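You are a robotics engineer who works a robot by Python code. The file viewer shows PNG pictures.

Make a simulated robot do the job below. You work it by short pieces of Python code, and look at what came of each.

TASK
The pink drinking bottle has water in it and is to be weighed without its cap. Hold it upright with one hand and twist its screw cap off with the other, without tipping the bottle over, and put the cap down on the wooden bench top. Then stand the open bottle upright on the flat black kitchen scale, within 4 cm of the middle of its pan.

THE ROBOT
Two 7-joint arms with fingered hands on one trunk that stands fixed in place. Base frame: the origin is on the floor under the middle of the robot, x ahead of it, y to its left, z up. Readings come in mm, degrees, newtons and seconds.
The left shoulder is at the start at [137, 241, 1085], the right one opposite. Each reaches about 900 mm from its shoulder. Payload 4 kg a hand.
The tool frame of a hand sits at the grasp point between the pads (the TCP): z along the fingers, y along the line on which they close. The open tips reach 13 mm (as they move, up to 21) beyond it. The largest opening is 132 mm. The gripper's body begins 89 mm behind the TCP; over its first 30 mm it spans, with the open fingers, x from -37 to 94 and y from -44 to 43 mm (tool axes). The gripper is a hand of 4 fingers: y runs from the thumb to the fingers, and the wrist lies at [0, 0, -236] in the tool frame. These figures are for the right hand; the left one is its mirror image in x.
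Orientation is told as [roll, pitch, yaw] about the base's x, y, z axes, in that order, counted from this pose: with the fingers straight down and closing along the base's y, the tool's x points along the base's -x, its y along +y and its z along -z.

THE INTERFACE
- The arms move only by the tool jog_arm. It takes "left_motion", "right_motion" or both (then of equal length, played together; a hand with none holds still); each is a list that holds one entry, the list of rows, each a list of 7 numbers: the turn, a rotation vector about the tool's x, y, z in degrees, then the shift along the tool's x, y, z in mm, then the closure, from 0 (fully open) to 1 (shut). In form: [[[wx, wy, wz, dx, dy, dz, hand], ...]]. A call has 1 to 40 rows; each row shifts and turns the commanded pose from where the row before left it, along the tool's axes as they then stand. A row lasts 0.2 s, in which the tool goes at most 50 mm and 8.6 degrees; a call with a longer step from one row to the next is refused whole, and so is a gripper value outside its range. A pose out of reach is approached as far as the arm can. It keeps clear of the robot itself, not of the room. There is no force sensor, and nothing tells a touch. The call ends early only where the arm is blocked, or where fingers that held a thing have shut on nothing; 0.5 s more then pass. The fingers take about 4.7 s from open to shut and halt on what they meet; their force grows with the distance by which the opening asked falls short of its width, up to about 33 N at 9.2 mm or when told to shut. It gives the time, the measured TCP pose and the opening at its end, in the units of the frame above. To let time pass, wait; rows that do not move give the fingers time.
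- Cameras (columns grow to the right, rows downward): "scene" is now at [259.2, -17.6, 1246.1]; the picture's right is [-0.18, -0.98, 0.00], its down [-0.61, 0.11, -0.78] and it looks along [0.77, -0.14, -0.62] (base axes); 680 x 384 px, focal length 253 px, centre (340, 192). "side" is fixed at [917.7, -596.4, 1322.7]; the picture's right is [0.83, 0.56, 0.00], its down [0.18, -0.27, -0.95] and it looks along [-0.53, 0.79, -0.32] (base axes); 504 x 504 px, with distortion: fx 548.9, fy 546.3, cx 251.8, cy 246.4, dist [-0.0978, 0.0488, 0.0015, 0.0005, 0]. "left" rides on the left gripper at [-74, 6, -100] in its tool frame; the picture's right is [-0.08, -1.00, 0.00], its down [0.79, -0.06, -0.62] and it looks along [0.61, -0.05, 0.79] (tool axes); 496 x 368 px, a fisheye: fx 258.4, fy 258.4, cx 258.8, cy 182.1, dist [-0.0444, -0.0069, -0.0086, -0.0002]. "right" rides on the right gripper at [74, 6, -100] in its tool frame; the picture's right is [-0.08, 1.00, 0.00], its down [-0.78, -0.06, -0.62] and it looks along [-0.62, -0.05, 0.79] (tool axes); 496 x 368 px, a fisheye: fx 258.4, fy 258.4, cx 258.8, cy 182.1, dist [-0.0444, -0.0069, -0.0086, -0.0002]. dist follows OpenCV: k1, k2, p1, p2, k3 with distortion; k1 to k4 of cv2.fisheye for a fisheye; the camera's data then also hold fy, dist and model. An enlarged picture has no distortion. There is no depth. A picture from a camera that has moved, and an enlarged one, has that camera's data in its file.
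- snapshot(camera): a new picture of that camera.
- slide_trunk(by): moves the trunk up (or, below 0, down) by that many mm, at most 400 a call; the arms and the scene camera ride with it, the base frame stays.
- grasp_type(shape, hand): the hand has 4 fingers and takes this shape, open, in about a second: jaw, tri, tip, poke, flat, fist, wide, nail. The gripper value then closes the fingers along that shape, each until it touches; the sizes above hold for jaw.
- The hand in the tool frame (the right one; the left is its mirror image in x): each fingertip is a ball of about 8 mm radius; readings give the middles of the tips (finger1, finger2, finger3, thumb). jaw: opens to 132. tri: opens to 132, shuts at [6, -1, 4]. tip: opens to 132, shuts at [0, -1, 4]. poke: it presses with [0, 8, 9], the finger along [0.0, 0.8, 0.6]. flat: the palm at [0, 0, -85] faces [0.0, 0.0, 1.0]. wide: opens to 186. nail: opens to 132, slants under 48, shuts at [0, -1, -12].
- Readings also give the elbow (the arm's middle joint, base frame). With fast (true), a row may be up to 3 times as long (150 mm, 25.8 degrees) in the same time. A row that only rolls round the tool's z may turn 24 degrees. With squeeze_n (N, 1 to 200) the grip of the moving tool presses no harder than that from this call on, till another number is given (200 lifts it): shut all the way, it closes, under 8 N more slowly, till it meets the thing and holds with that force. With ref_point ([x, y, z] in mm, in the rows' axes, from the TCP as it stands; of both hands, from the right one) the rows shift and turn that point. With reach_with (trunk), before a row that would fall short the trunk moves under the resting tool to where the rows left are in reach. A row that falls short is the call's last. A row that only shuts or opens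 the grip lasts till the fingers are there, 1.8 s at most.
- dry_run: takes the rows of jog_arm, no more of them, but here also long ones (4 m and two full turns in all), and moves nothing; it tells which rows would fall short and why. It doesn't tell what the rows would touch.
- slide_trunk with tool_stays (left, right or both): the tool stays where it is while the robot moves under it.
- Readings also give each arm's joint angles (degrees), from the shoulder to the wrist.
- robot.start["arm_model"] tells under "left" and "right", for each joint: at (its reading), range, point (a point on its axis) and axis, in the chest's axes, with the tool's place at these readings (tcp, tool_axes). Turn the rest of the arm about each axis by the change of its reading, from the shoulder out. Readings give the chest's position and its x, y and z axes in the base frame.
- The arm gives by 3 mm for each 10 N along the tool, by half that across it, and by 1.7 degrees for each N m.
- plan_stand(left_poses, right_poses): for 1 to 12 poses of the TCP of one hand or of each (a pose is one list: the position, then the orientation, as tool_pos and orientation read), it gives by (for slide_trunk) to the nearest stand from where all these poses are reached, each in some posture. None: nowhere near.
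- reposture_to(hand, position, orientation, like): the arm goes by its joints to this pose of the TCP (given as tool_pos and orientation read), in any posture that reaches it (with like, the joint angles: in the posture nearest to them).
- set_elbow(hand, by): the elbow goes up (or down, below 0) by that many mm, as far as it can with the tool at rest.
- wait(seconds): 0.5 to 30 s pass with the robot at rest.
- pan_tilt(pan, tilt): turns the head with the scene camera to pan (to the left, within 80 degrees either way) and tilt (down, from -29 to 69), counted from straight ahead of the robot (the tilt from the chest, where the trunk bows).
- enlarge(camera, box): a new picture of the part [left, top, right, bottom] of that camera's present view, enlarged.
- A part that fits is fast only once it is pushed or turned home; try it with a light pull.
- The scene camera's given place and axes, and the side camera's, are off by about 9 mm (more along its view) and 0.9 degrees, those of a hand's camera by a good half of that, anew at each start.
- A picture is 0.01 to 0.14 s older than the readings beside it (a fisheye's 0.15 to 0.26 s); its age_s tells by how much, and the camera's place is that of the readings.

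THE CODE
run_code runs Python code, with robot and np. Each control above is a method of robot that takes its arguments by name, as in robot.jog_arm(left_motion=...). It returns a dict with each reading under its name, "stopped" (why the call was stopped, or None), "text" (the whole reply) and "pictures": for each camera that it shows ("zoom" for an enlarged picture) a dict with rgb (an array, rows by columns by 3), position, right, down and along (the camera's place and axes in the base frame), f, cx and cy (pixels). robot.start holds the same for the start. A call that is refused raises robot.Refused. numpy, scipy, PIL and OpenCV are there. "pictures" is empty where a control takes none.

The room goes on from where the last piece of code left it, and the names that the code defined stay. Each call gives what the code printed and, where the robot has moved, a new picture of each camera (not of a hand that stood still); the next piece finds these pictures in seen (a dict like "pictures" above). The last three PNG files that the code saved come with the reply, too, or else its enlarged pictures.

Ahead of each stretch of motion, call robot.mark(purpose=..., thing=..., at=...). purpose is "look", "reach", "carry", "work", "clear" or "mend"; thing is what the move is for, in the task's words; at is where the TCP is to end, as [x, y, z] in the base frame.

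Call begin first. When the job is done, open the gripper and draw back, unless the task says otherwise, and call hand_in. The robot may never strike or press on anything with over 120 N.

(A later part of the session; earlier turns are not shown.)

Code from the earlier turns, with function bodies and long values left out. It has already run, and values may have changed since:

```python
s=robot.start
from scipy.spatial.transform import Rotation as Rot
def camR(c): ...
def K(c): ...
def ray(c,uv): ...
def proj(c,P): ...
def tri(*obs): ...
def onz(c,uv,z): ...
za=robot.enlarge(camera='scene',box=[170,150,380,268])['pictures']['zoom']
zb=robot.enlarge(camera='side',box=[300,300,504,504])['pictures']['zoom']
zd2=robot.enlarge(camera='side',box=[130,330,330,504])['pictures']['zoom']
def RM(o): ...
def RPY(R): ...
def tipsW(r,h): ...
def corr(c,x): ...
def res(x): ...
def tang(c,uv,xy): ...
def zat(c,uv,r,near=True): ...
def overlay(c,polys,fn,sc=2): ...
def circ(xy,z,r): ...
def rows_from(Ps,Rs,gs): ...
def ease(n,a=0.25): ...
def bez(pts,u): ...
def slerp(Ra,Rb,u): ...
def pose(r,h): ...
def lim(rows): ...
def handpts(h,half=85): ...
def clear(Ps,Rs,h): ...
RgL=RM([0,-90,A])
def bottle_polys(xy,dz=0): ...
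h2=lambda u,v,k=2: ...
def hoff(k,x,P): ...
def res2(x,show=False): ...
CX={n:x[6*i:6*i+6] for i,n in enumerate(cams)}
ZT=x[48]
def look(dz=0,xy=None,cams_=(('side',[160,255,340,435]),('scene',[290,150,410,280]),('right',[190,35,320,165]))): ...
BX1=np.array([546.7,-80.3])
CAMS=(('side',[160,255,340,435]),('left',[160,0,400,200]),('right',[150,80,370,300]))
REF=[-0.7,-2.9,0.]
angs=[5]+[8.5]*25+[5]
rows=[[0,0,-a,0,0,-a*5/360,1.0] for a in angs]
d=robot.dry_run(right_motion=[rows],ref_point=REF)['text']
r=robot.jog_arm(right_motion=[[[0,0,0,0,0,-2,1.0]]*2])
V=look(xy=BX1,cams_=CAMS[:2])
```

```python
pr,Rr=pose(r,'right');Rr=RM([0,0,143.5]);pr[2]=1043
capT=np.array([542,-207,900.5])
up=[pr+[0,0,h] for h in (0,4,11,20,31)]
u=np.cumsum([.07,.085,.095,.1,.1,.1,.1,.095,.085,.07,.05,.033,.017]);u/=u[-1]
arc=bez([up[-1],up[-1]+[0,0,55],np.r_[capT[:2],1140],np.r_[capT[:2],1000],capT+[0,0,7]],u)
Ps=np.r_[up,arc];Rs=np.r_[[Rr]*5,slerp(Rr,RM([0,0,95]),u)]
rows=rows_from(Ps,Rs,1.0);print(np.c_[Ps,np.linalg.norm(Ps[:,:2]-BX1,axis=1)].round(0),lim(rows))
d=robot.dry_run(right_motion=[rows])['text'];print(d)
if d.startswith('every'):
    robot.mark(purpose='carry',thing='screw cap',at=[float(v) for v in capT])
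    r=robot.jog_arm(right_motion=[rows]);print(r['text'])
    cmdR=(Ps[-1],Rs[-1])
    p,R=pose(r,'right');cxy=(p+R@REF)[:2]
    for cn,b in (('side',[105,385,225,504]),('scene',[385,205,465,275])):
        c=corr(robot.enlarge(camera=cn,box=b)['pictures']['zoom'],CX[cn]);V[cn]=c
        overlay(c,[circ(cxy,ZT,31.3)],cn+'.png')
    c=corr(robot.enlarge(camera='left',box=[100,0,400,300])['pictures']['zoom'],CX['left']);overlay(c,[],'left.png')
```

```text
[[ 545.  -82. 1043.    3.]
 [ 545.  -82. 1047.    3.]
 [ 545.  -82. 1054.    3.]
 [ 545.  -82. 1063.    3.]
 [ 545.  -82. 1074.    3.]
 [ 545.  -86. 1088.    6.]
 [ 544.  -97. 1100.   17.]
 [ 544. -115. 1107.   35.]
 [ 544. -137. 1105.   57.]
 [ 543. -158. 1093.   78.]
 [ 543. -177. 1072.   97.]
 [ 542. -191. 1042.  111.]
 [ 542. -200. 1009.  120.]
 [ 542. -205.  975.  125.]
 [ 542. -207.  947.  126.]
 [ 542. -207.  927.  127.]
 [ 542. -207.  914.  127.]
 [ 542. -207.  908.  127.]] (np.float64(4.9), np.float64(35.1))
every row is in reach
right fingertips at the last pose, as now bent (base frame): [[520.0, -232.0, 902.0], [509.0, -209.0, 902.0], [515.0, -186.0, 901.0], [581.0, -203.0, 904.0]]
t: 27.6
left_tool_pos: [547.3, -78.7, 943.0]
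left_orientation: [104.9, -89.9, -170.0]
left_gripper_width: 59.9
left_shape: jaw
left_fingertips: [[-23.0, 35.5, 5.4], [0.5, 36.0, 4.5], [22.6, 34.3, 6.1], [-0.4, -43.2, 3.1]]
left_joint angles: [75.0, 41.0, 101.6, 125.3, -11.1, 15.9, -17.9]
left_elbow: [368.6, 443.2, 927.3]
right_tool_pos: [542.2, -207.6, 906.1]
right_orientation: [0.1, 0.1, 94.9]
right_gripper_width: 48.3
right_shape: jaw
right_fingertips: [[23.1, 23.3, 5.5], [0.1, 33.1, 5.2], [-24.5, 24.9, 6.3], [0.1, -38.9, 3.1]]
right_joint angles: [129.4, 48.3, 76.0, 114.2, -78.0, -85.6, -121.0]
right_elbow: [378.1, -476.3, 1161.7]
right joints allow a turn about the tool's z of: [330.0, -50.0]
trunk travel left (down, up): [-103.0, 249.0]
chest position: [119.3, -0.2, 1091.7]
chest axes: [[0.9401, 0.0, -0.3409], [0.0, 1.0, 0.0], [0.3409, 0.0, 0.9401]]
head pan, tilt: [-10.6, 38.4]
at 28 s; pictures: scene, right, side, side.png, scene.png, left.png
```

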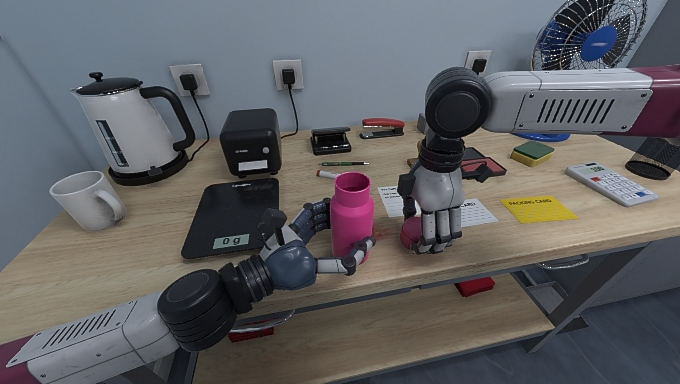

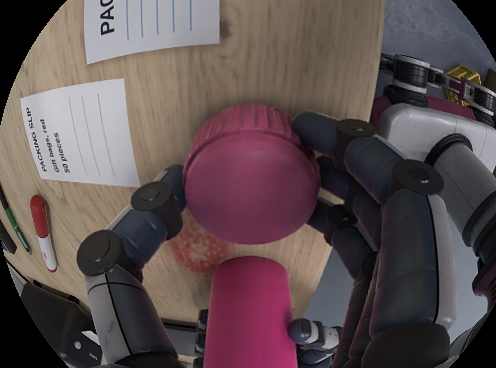

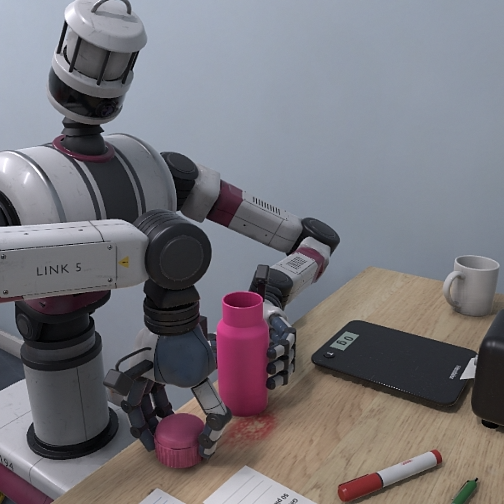

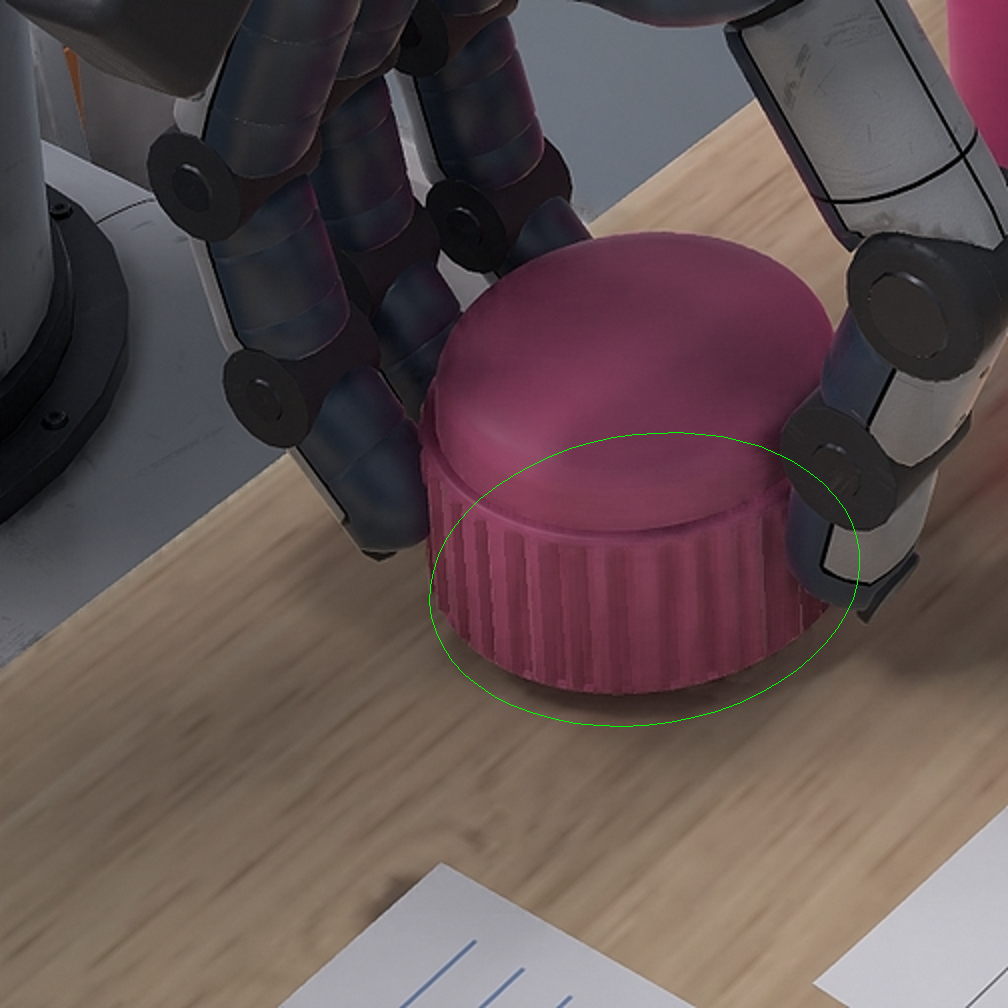

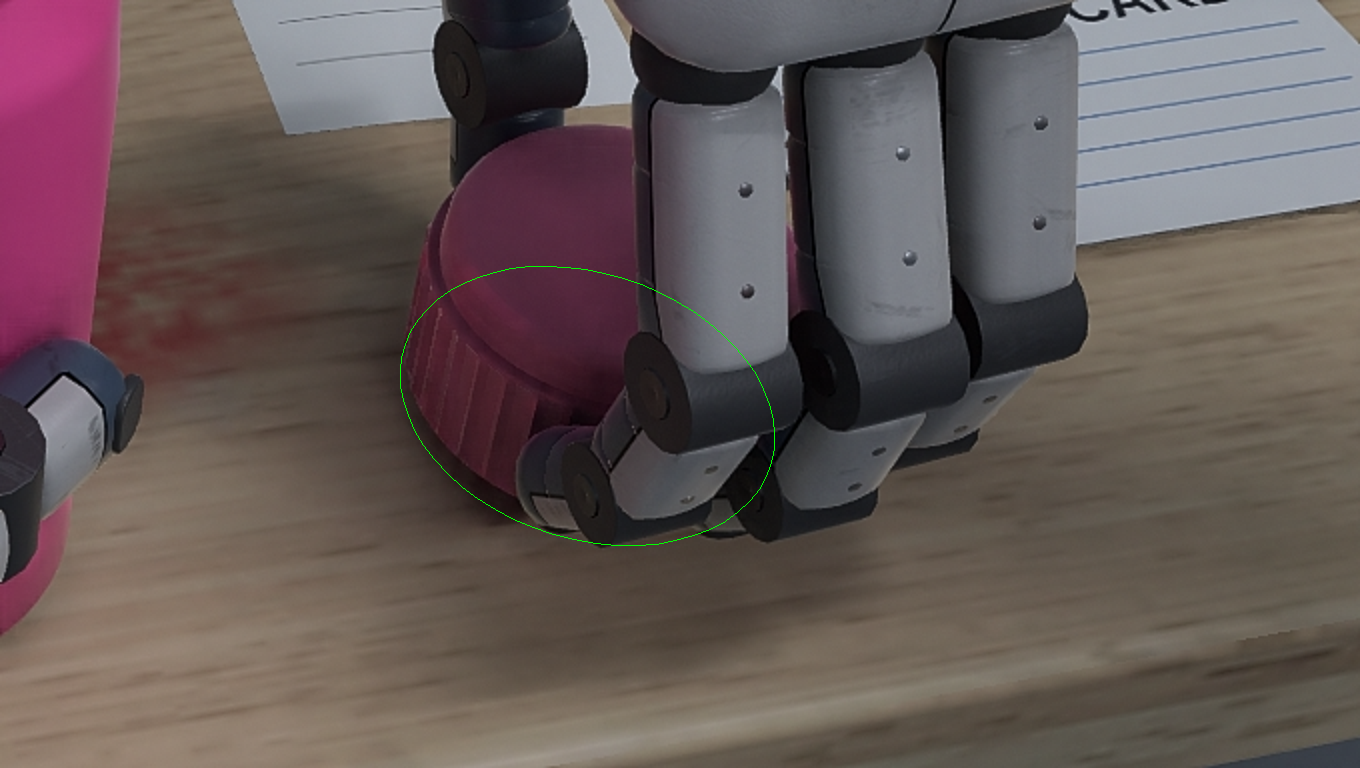

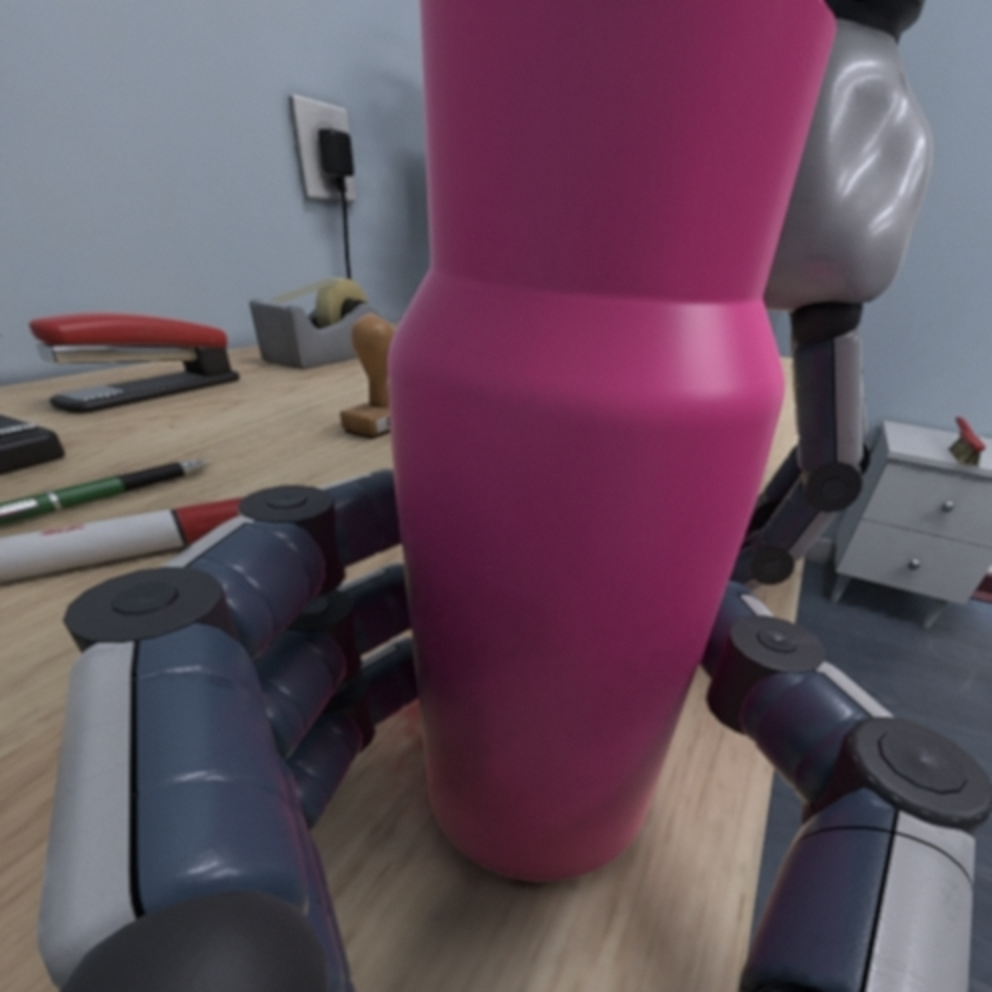

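```python
r=robot.jog_arm(right_motion=[[[0,0,0,0,0,dz,1.0] for dz in (3,2.5,1.5)]]);print(r['right_tool_pos'],r['stopped'])
p0=cmdR[0]-[0,0,7];R_=cmdR[1];away=np.array([490,-300,1060.])
u=ease(9,0.3);Ps=np.r_[[p0],bez([p0,p0+[0,0,70],p0+[0,0,130],away],u)]
rows=rows_from(Ps,[R_]*len(Ps),np.r_[0.33,np.linspace(0.33,0,10)])
d=robot.dry_run(right_motion=[rows])['text'];print(d,lim(rows))
if d.startswith('every'):
    robot.mark(purpose='clear',thing='screw cap',at=[float(v) for v in away])
    r=robot.jog_arm(right_motion=[rows]);print(r['text'])
cza,czb=corr(za,CX['scene']),corr(zb,CX['side'])
for uv in [(113,125),(38,335),(60,355),(325,316),(355,280),(352,105),(330,91),(140,111)]: print(uv,onz(cza,uv,899))
for uv in [(28,135),(118,52),(145,48),(420,125),(375,248),(335,252),(42,153)]: print(uv,onz(czb,uv,899))
zz=robot.enlarge(camera='scene',box=[300,155,470,280])
```

```text
[540.6, -206.3, 900.0] None
every row is in reach
right fingertips at the last pose, as now bent (base frame): [[467.0, -325.0, 1054.0], [456.0, -303.0, 1054.0], [462.0, -279.0, 1053.0], [528.0, -297.0, 1056.0]] (np.float64(0.0), np.float64(35.5))
t: 32.0
left_tool_pos: [547.5, -78.7, 943.0]
left_orientation: [106.7, -89.8, -171.9]
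left_gripper_width: 59.9
left_shape: jaw
left_fingertips: [[-23.0, 35.5, 5.4], [0.5, 36.0, 4.5], [22.6, 34.3, 6.1], [-0.4, -43.2, 3.1]]
left_joint angles: [74.7, 41.0, 101.7, 125.1, -11.2, 15.7, -17.8]
left_elbow: [370.1, 445.2, 931.4]
right_tool_pos: [487.9, -299.5, 1057.8]
right_orientation: [-0.3, -0.1, 95.0]
right_gripper_width: 132.0
right_shape: jaw
right_fingertips: [[23.2, 74.9, 6.7], [-0.3, 74.2, 5.0], [-22.9, 73.5, 4.9], [-0.8, -75.2, 3.9]]
right_joint angles: [145.0, 61.8, 84.5, 113.5, -64.1, -106.2, -130.3]
right_elbow: [293.6, -526.0, 1193.2]
right joints allow a turn about the tool's z of: [310.0, -40.0]
trunk travel left (down, up): [-103.0, 249.0]
chest position: [119.1, -0.2, 1092.5]
chest axes: [[0.941, -0.0001, -0.3385], [0.0, 1.0, 0.0], [0.3385, 0.0, 0.941]]
head pan, tilt: [-10.6, 38.4]
(113, 125) [778.53 214.81 899.  ]
(38, 335) [586.69 212.12 899.  ]
(60, 355) [570.3  196.85 899.  ]
(325, 316) [569.21  60.94 899.  ]
(355, 280) [592.63  44.69 899.  ]
(352, 105) [768.37  46.03 899.  ]
(330, 91) [790.35  62.35 899.  ]
(140, 111) [792.69 199.09 899.  ]
(28, 135) [577.69  55.91 899.  ]
(118, 52) [575.79 196.4  899.  ]
(145, 48) [589.39 213.45 899.  ]
(420, 125) [782.43 210.61 899.  ]
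(375, 248) [794.17  56.52 899.  ]
(335, 252) [776.97  40.35 899.  ]
(42, 153) [595.36  41.49 899.  ]
at 32 s; pictures: scene, right, side, 080_zoom.png
```

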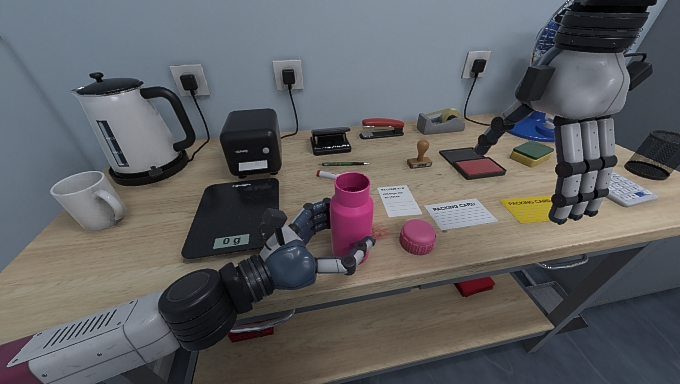

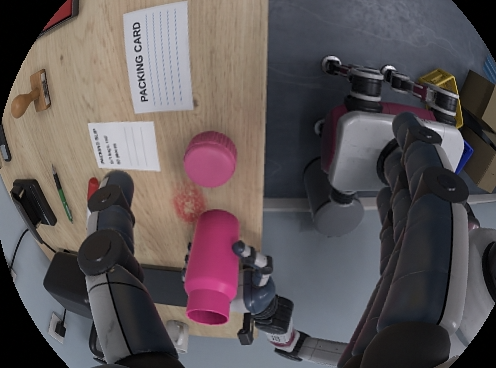

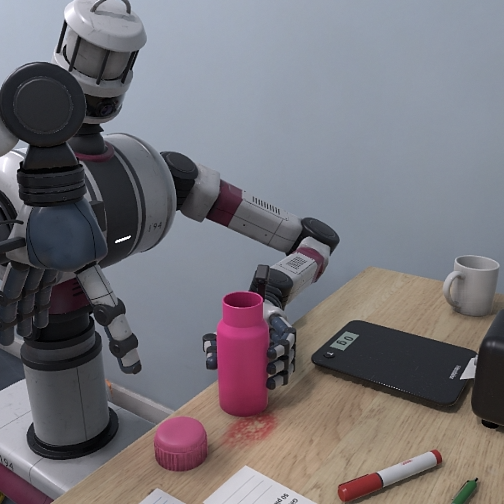

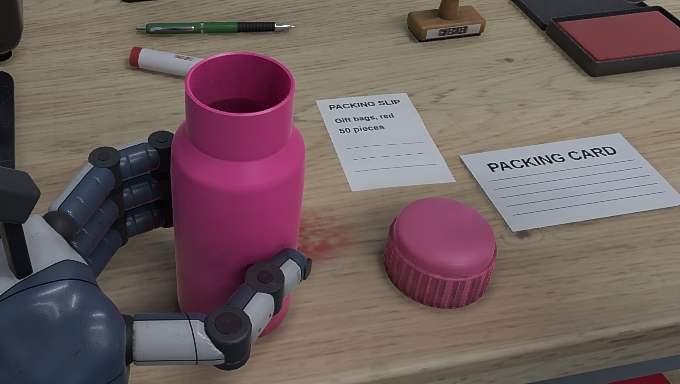

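```python
c=corr(zd2,CX['side']);print([onz(c,uv,0) for uv in [(0,255),(58,285)]])
c=corr(s['pictures']['left'],CX['left']);print([onz(c,uv,0) for uv in [(177,60),(178,140),(188,220)]])
c=corr(s['pictures']['right'],CX['right']);print([onz(c,uv,0) for uv in [(404,20),(405,60)]])
c=corr(seen['right'],CX['right']);print([onz(c,uv,0) for uv in [(280,198)]])
c=corr(robot.enlarge(camera='side',box=[250,170,370,290])['pictures']['zoom'],CX['side'])
E=np.array(r['left_elbow']);overlay(c,[E[None],np.array([E,E+[0,50,0]]),np.array([E,E+[50,0,0]]),np.array([E,E+[0,0,50]])],'a.png')
pl,Rl=pose(r,'left');print(Rot.from_matrix(RgL.T@Rl).as_rotvec(degrees=True))
off=Rl.T@(np.r_[BX1+[.3,.3],pl[2]]-pl);print(off)
def carry(a):
    R1=RM([0,-90,a]);T=np.array([688,128,pl[2]+18])-R1@off
    u=ease(22,0.35);Ps=bez([pl,pl+[0,0,55],pl+[0,0,75],T+[0,0,35],T+[0,0,30],T+[0,0,6]],u)
    f=np.linalg.norm(Ps[:,:2]-pl[:2],axis=1);f/=f[-1]
    return Ps,slerp(RgL,R1,f),T
for a in(-20,-25,-30):
    Ps,Rs,T=carry(a);rows=rows_from(Ps,Rs,1.0)
    print(a,lim(rows),robot.dry_run(left_motion=[rows+[[0,0,0,-2,0,-15,0]]*7])['text'][:150])
print(Ps.round(0))
```

```text
[array([-515.89,  632.3 ,    0.  ]), array([-386.51,  629.61,    0.  ])]
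[array([268.78, 636.11,   0.  ]), array([-230.54,  658.35,    0.  ]), array([-935.95,  663.55,    0.  ])]
[array([301.9 , 622.13,   0.  ]), array([553.29, 637.69,  -0.  ])]
[array([339.45, 638.72,   0.  ])]
[ 0.2  -0.06  0.19]
[-0.   -1.    0.97]
-20 (np.float64(5.8), np.float64(32.5)) left hand would fall short: row 29 (row 29: joint 4 at its end (1 is at the shoulder); short by 10.0 mm and 0.0 degrees; the last pose is in reach wit
-25 (np.float64(5.2), np.float64(32.5)) every row is in reach
left fingertips at the last pose, as now bent (base frame): [[614.0, 204.0, 1003.0], [614.0, 204.0, 980.0], [614.0, 203.0, 957.0
-30 (np.float64(4.5), np.float64(32.5)) every row is in reach
left fingertips at the last pose, as now bent (base frame): [[621.0, 210.0, 1003.0], [621.0, 210.0, 980.0], [621.0, 209.0, 957.0
[[ 548.  -79.  943.]
 [ 548.  -79.  944.]
 [ 548.  -79.  948.]
 [ 548.  -79.  954.]
 [ 548.  -78.  961.]
 [ 549.  -76.  970.]
 [ 552.  -72.  978.]
 [ 558.  -63.  987.]
 [ 569.  -47.  994.]
 [ 583.  -26.  998.]
 [ 599.   -2. 1000.]
 [ 618.   25. 1000.]
 [ 636.   52.  998.]
 [ 652.   77.  995.]
 [ 667.   98.  992.]
 [ 677.  113.  987.]
 [ 683.  122.  983.]
 [ 686.  127.  979.]
 [ 687.  129.  975.]
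 [ 688.  129.  972.]
 [ 688.  129.  969.]
 [ 688.  129.  968.]
 [ 688.  129.  967.]]
at 32 s; pictures: scene, side, a.png
```

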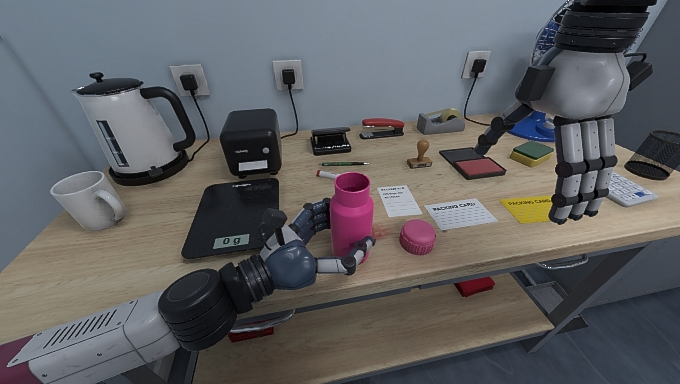

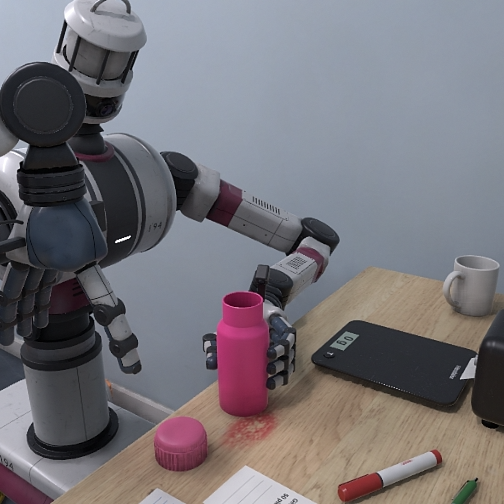

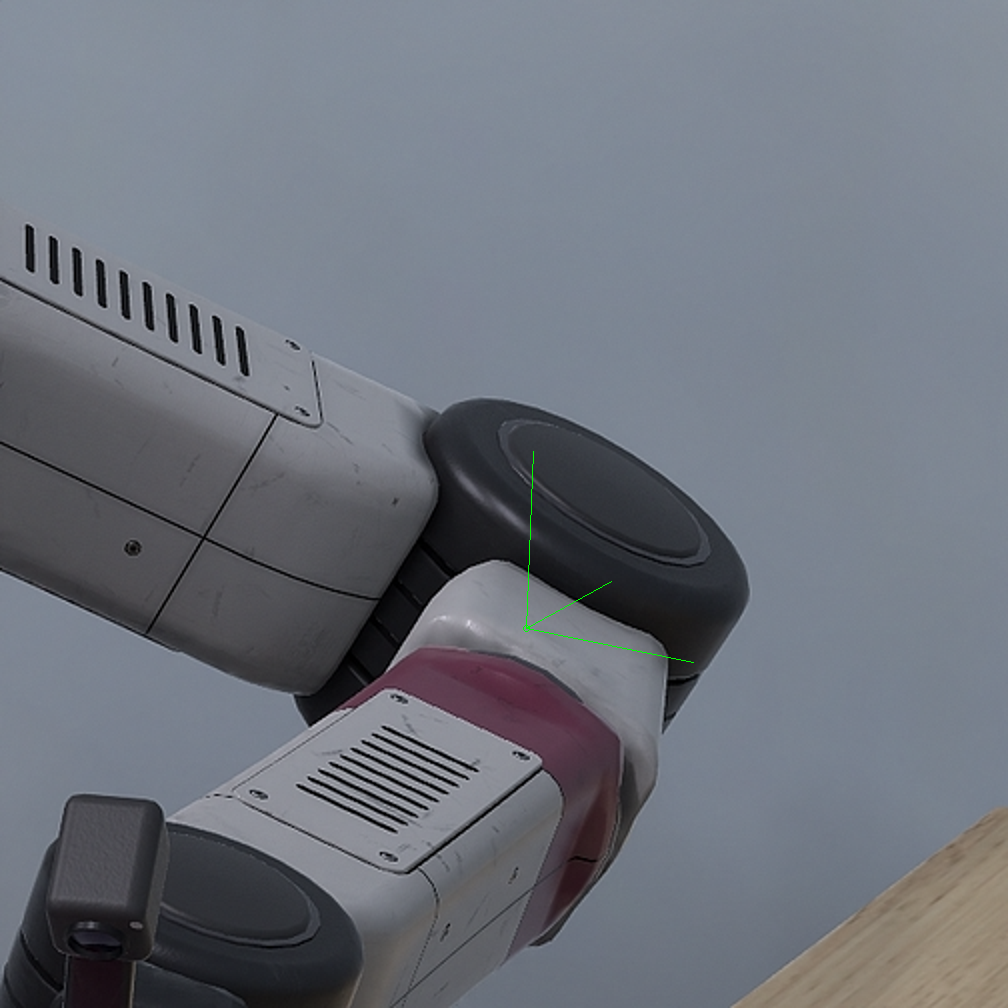

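```python
Ps,Rs,T=carry(-25);rows=rows_from(Ps,Rs,1.0)
robot.mark(purpose='carry',thing='open bottle to the kitchen scale',at=[float(v) for v in T])
r=robot.jog_arm(left_motion=[rows]);print(r['text'])
p,R=pose(r,'left');bxy=(p+R@off)[:2];print(bxy,R[:,0])
def lookS(xy):
    for cn,b in (('side',[305,225,495,415]),('scene',[150,115,320,265]),('right',[130,220,270,350])):
        c=corr(robot.enlarge(camera=cn,box=b)['pictures']['zoom'],CX[cn]);V[cn]=c
        overlay(c,[circ(xy,899,30),circ(xy,905,34),circ(xy,1062,27)],cn+'.png')
lookS(bxy)
```

```text
t: 36.7
left_tool_pos: [688.7, 128.6, 967.5]
left_orientation: [87.3, -90.1, -112.7]
left_gripper_width: 59.9
left_shape: jaw
left_fingertips: [[-23.0, 35.5, 5.4], [0.8, 34.6, 5.0], [22.6, 34.3, 6.1], [-0.4, -43.2, 3.1]]
left_joint angles: [70.3, 54.6, 113.8, 125.2, -17.9, 39.7, -7.1]
left_elbow: [317.4, 506.6, 952.8]
right_tool_pos: [488.1, -299.2, 1057.7]
right_orientation: [-0.3, -0.1, 94.9]
right_gripper_width: 132.1
right_shape: jaw
right_fingertips: [[23.2, 74.9, 6.7], [-0.3, 74.2, 5.0], [-22.9, 73.5, 4.9], [-0.8, -75.2, 3.9]]
right_joint angles: [145.1, 61.7, 84.5, 113.6, -64.0, -106.3, -130.1]
right_elbow: [293.6, -526.0, 1193.2]
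left joints allow a turn about the tool's z of: [270.0, -210.0]
trunk travel left (down, up): [-103.0, 249.0]
chest position: [119.7, 0.1, 1092.9]
chest axes: [[0.9404, 0.0, -0.3402], [0.0, 1.0, 0.0], [0.3402, 0.0, 0.9404]]
head pan, tilt: [-10.6, 38.4]
[689.15 127.28] [-0. -0. -1.]
at 37 s; pictures: scene, left, side, side.png, scene.png, right.png
```

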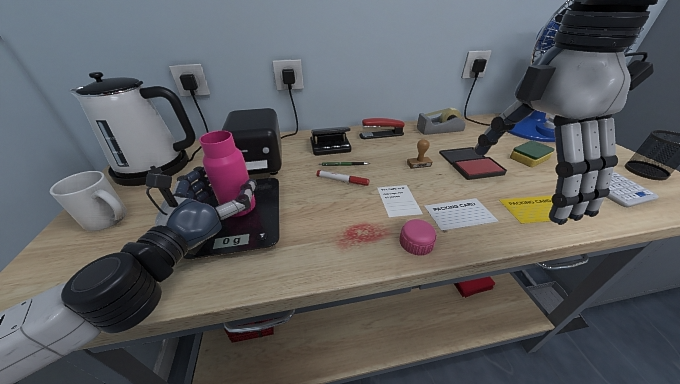

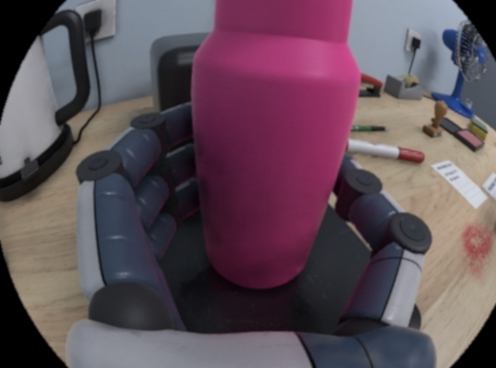

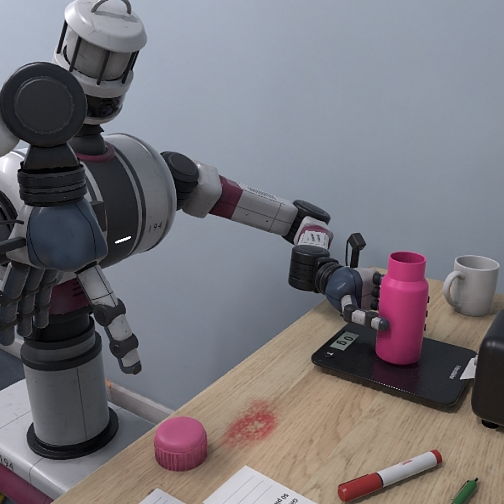

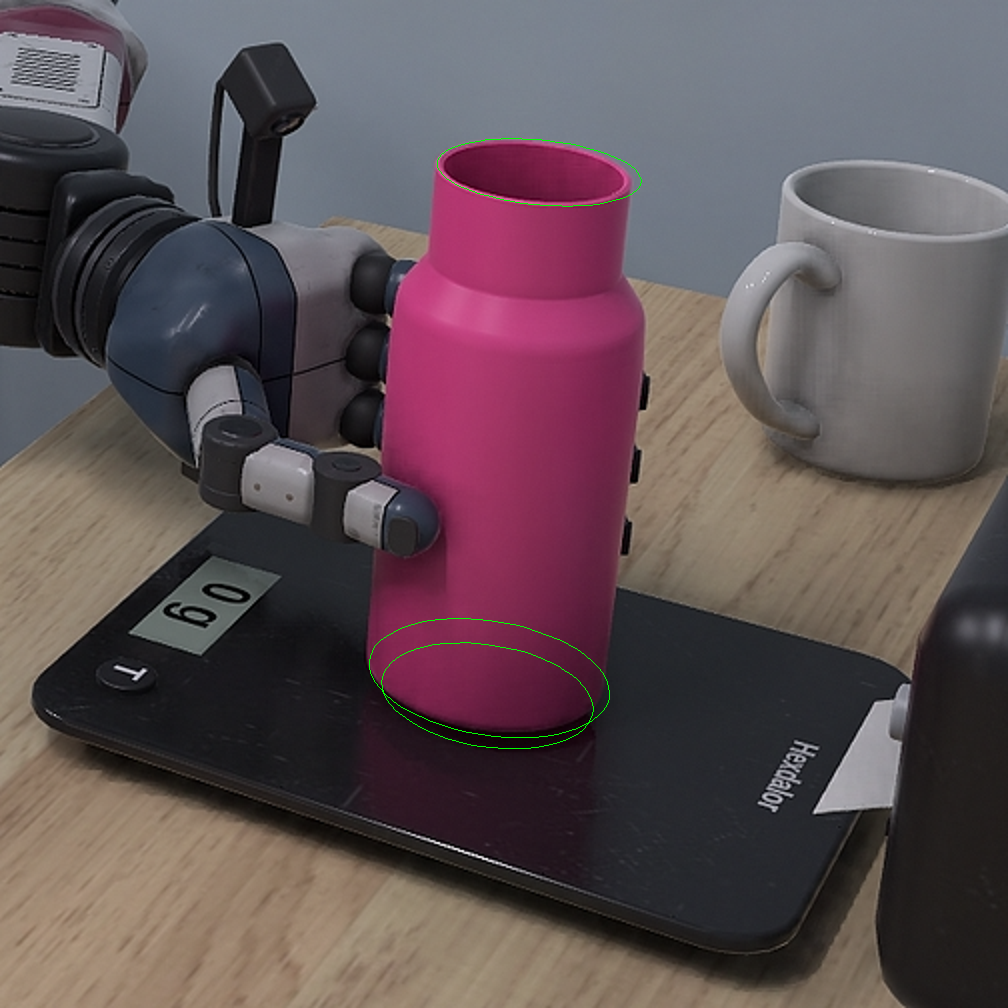

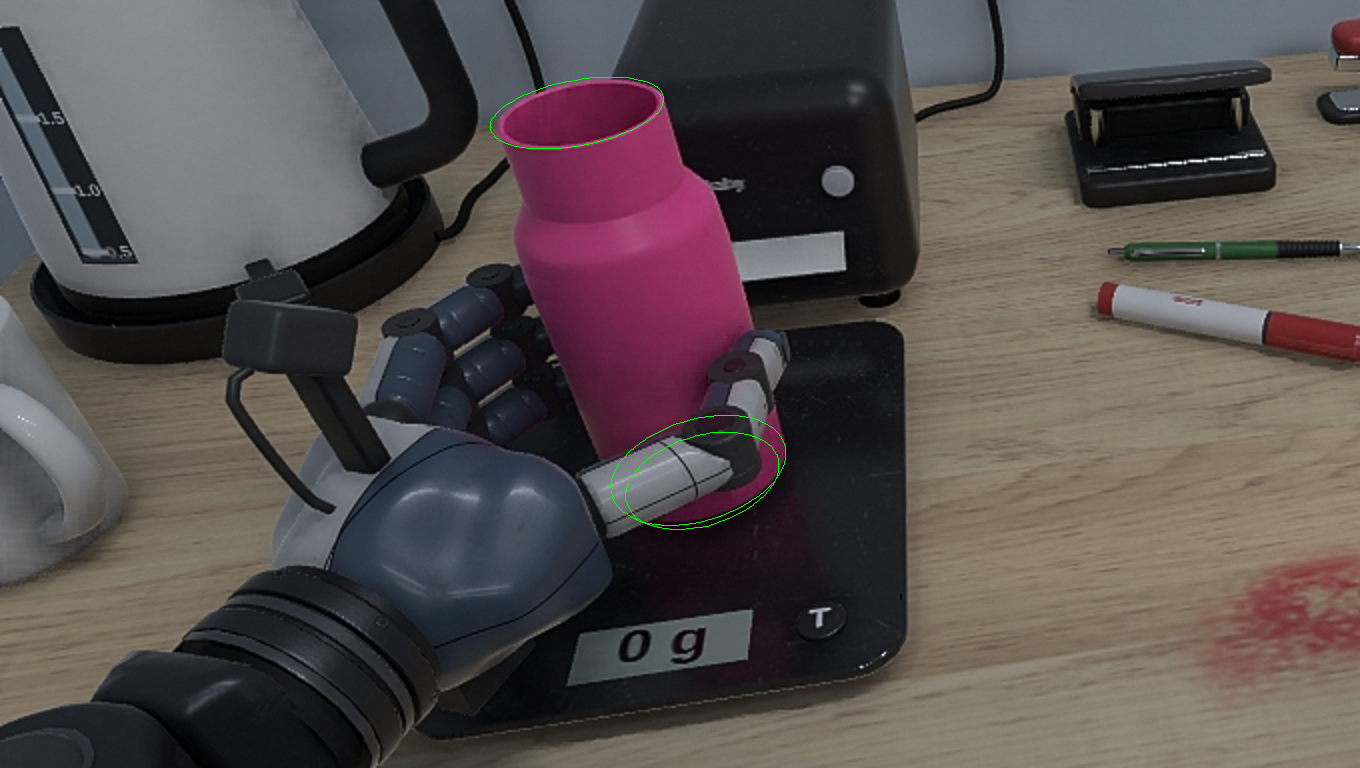

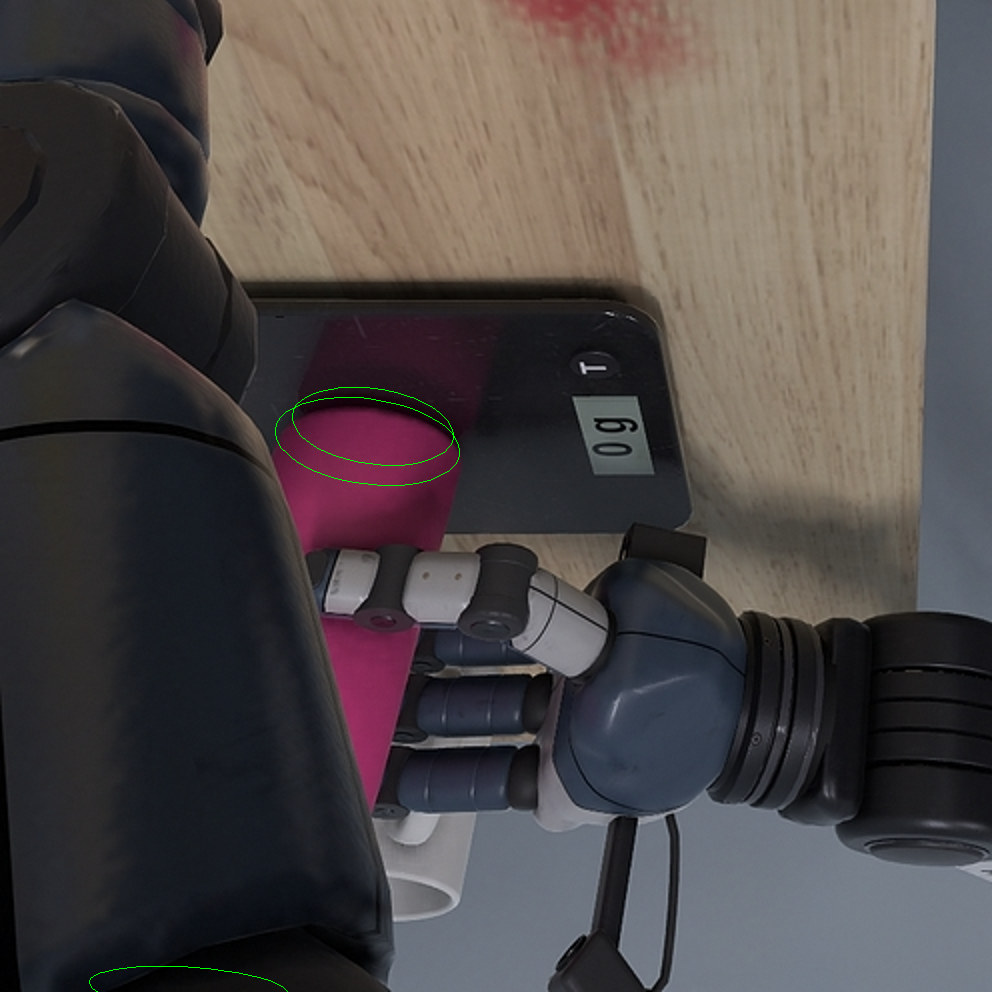

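```python
r=robot.jog_arm(left_motion=[[[0,0,0,d,0,0,1.0] for d in (2.5,2,1.3,0.7,0)]]);print(r['text'])
zz=robot.enlarge(camera='side',box=[305,225,495,415]);zz=robot.enlarge(camera='scene',box=[150,115,320,265])
```

```text
t: 37.8
left_tool_pos: [689.7, 127.9, 960.5]
left_orientation: [114.9, -90.0, -140.4]
left_gripper_width: 59.9
left_shape: jaw
left_fingertips: [[-23.0, 35.5, 5.4], [0.8, 34.6, 5.0], [22.6, 34.3, 6.1], [-0.4, -43.2, 3.1]]
left_joint angles: [69.5, 54.3, 113.8, 124.7, -19.3, 39.4, -6.5]
left_elbow: [312.8, 504.6, 951.6]
right_tool_pos: [487.9, -299.2, 1057.7]
right_orientation: [-0.3, -0.1, 94.9]
right_gripper_width: 132.1
right_shape: jaw
right_fingertips: [[23.2, 74.9, 6.7], [-0.3, 74.2, 5.0], [-22.9, 73.5, 4.9], [-0.8, -75.2, 3.9]]
right_joint angles: [145.1, 61.7, 84.5, 113.6, -64.0, -106.3, -130.1]
right_elbow: [293.6, -526.0, 1193.2]
left joints allow a turn about the tool's z of: [270.0, -210.0]
trunk travel left (down, up): [-103.0, 249.0]
chest position: [119.5, 0.1, 1093.0]
chest axes: [[0.9405, 0.0, -0.3397], [0.0, 1.0, 0.0], [0.3397, 0.0, 0.9405]]
head pan, tilt: [-10.6, 38.4]
at 38 s; pictures: scene, left, side, 093_zoom.png, 094_zoom.png
```

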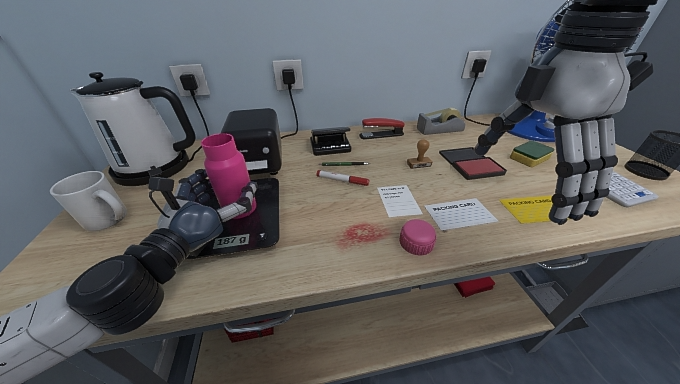

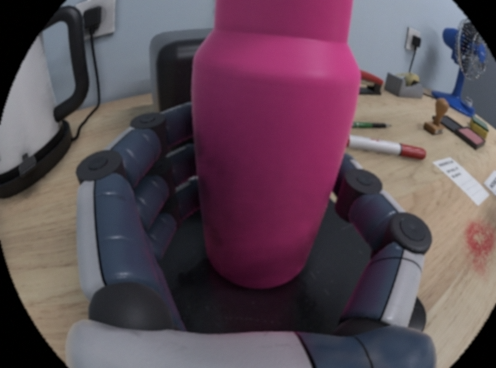

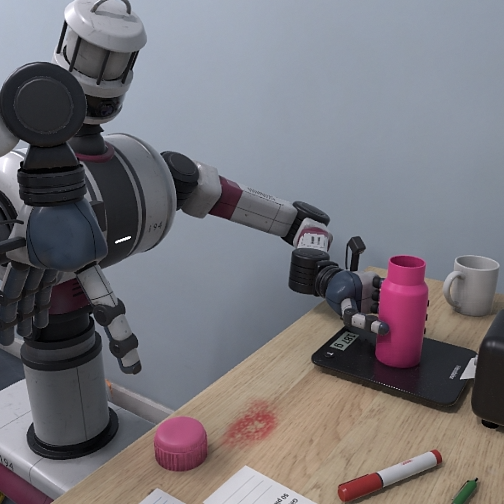

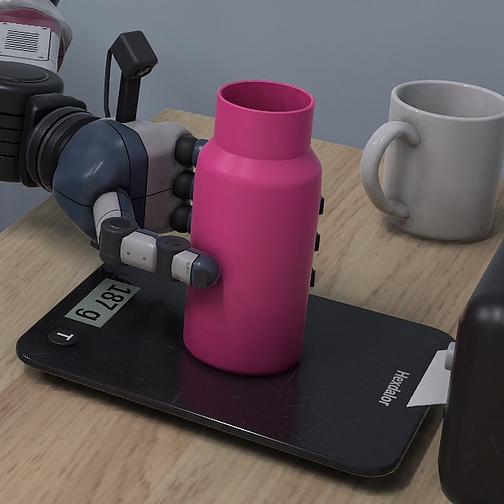

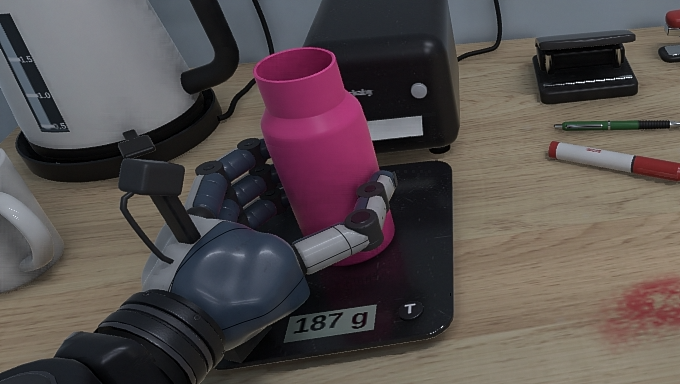

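```python
pl,_=pose(r,'left');Rl=RM([0,-90,-25]);BX=(pl+Rl@off)[:2]
w0=pl-236*Rl[:,2];w1=np.array([415,245,1200.])
u=ease(14,0.3)
W=bez([w0,w0-Rl[:,2]*75+[0,0,10],[415,252,1040],w1],u)
f=np.clip((u-0.25)/0.75,0,1)**1.4
Rs=slerp(Rl,RM([0,-48,-25]),f);Ps=W+236*Rs[:,:,2]
C=clear(Ps,Rs,'left');print(C.round(0),W[:,1].max())
rows=[[0,0,0,0,0,0,0.15]]+rows_from(Ps,Rs,0.0)
d=robot.dry_run(left_motion=[rows])['text'];print(d,lim(rows))
if d.startswith('every') and C[:,3].min()>20 and lim(rows)[0]<8.6:
    robot.mark(purpose='clear',thing='open bottle on the kitchen scale',at=[float(v) for v in Ps[-1]])
    r=robot.jog_arm(left_motion=[rows]);print(r['text'])
    for cn,b in (('side',[305,225,495,415]),('scene',[150,115,320,265])):
        c=corr(robot.enlarge(camera=cn,box=b)['pictures']['zoom'],CX[cn]);V[cn]=c
        overlay(c,[],cn+'.png')
```

```text
[[ 690.  128.  960.   30.   18.   40.  361.]
 [ 687.  129.  961.   30.   18.   40.  359.]
 [ 680.  132.  962.   30.   19.   41.  352.]
 [ 670.  137.  966.   31.   23.   45.  341.]
 [ 658.  142.  973.   34.   30.   52.  327.]
 [ 647.  147.  982.   40.   41.   63.  312.]
 [ 638.  150.  985.   42.   48.   70.  300.]
 [ 631.  152.  987.   45.   49.   71.  290.]
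 [ 624.  155.  991.   47.   52.   74.  282.]
 [ 615.  157.  997.   49.   59.   81.  278.]
 [ 604.  160. 1007.   54.   70.   91.  280.]
 [ 593.  164. 1020.   61.   84.  104.  286.]
 [ 583.  168. 1031.   67.   97.  116.  293.]
 [ 576.  170. 1039.   72.  106.  125.  299.]
 [ 574.  171. 1042.   74.  109.  128.  301.]] 251.03527979323152
every row is in reach
left fingertips at the last pose, as now bent (base frame): [[606.0, 197.0, 1055.0], [592.0, 202.0, 1038.0], [578.0, 209.0, 1021.0], [557.0, 132.0, 1039.0]] (np.float64(6.8), np.float64(17.4))
t: 42.4
left_tool_pos: [572.5, 173.1, 1042.0]
left_orientation: [-0.4, -48.1, -25.0]
left_gripper_width: 131.5
left_shape: jaw
left_fingertips: [[-23.2, 74.2, 5.3], [0.1, 73.6, 5.1], [23.4, 74.7, 4.9], [0.0, -76.0, 3.7]]
left_joint angles: [110.6, 63.2, 114.4, 137.0, 72.2, 75.1, -39.0]
left_elbow: [314.8, 533.2, 1102.1]
right_tool_pos: [487.7, -299.1, 1057.8]
right_orientation: [-0.3, 0.0, 94.9]
right_gripper_width: 132.1
right_shape: jaw
right_fingertips: [[23.2, 74.9, 6.7], [-0.3, 74.2, 5.0], [-22.9, 73.5, 4.9], [-0.8, -75.2, 3.9]]
right_joint angles: [145.1, 61.7, 84.5, 113.6, -64.0, -106.3, -130.1]
right_elbow: [293.6, -526.0, 1193.2]
left joints allow a turn about the tool's z of: [130.0, -210.0]
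trunk travel left (down, up): [-103.0, 249.0]
chest position: [119.4, 0.1, 1093.0]
chest axes: [[0.9406, 0.0, -0.3396], [0.0, 1.0, 0.0], [0.3396, 0.0, 0.9406]]
head pan, tilt: [-10.6, 38.4]
at 42 s; pictures: scene, left, side, side.png, scene.png
```

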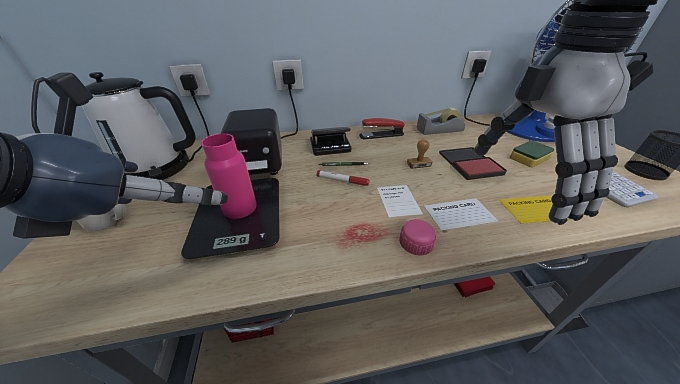

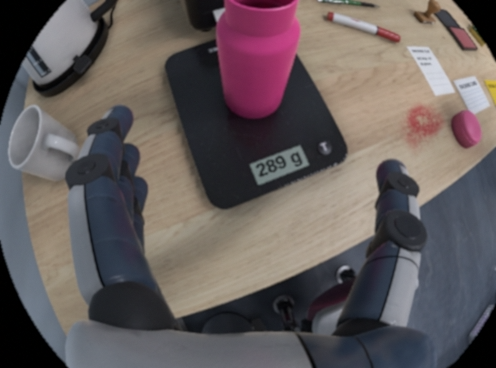

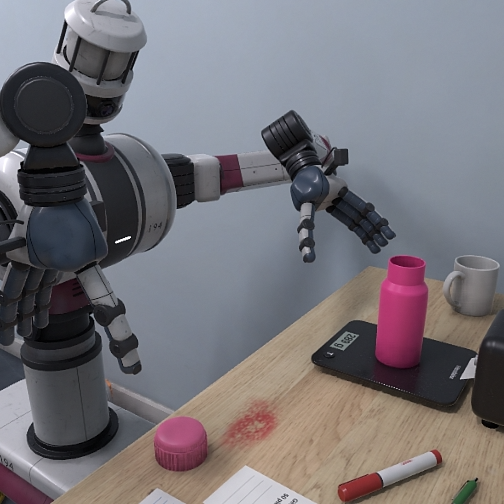

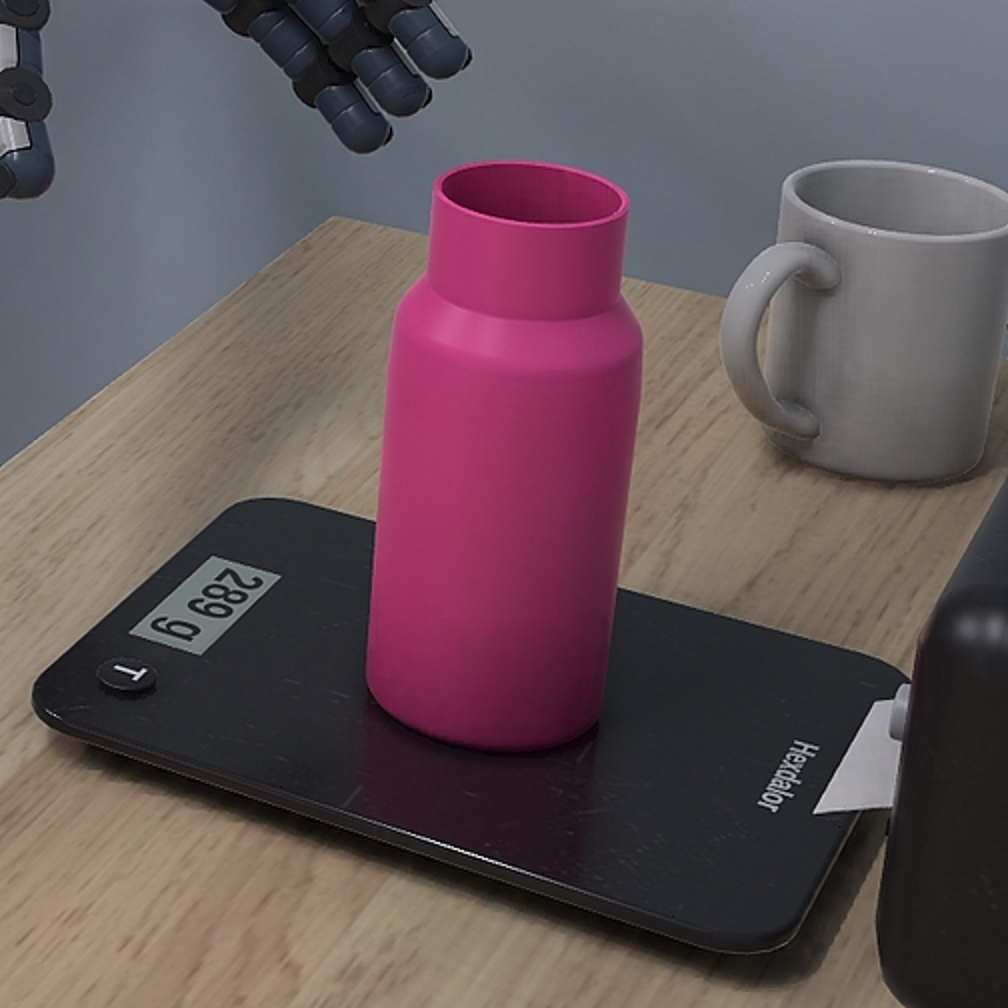

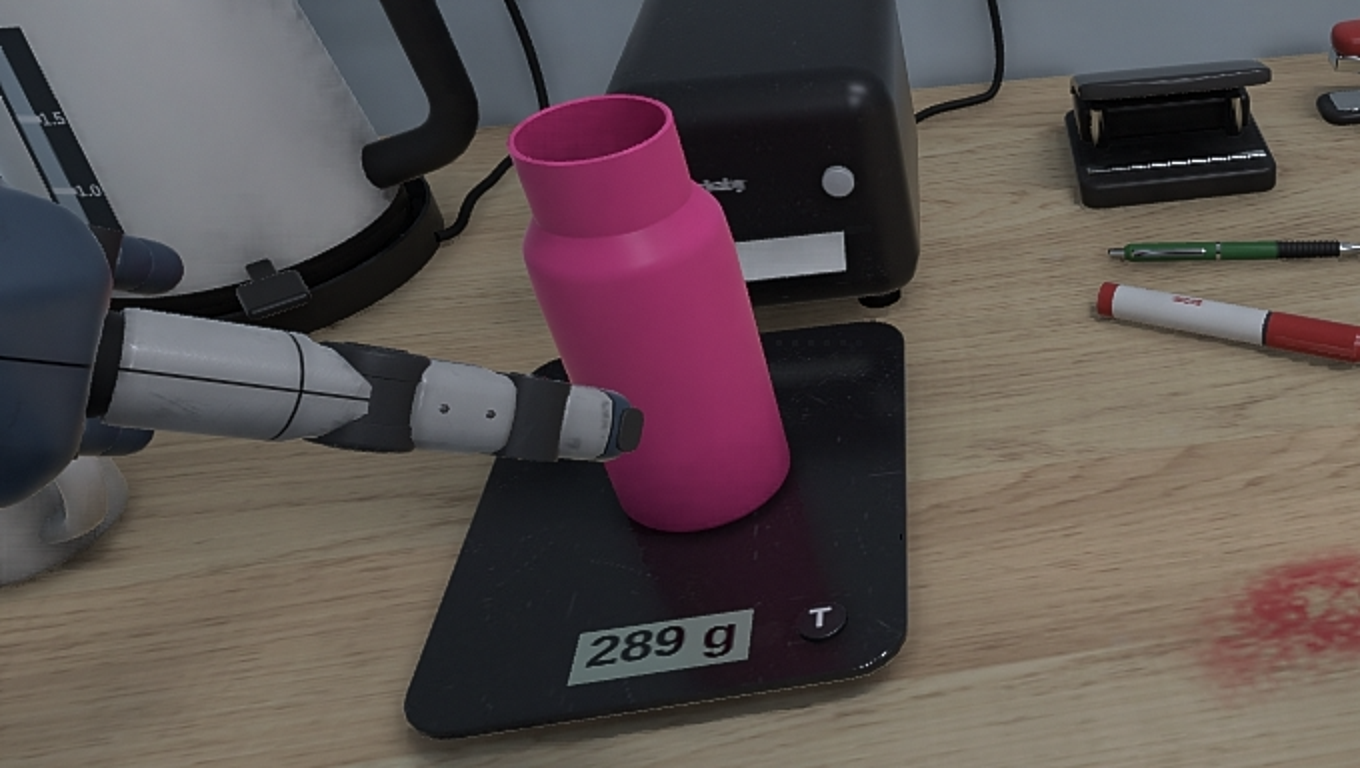

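```python
P,e_=tri((V['side'],h2(531,193)),(V['scene'],h2(591,130)))
print(P,e_,'off middle',np.linalg.norm(P[:2]-[682,128.5]))
print('tip gaps',np.linalg.norm(tipsW(r,'left')[:,:2]-P[:2],axis=1)-42)
```

```text
[ 688.22  125.34 1055.81] [0.2, 0.2] off middle 6.9730042139394
tip gaps [ 83.59  96.72 111.1  105.38]
at 42 s; pictures: none, as the robot has not moved
```

Request:
hand_in()

```text
Handed in.
```

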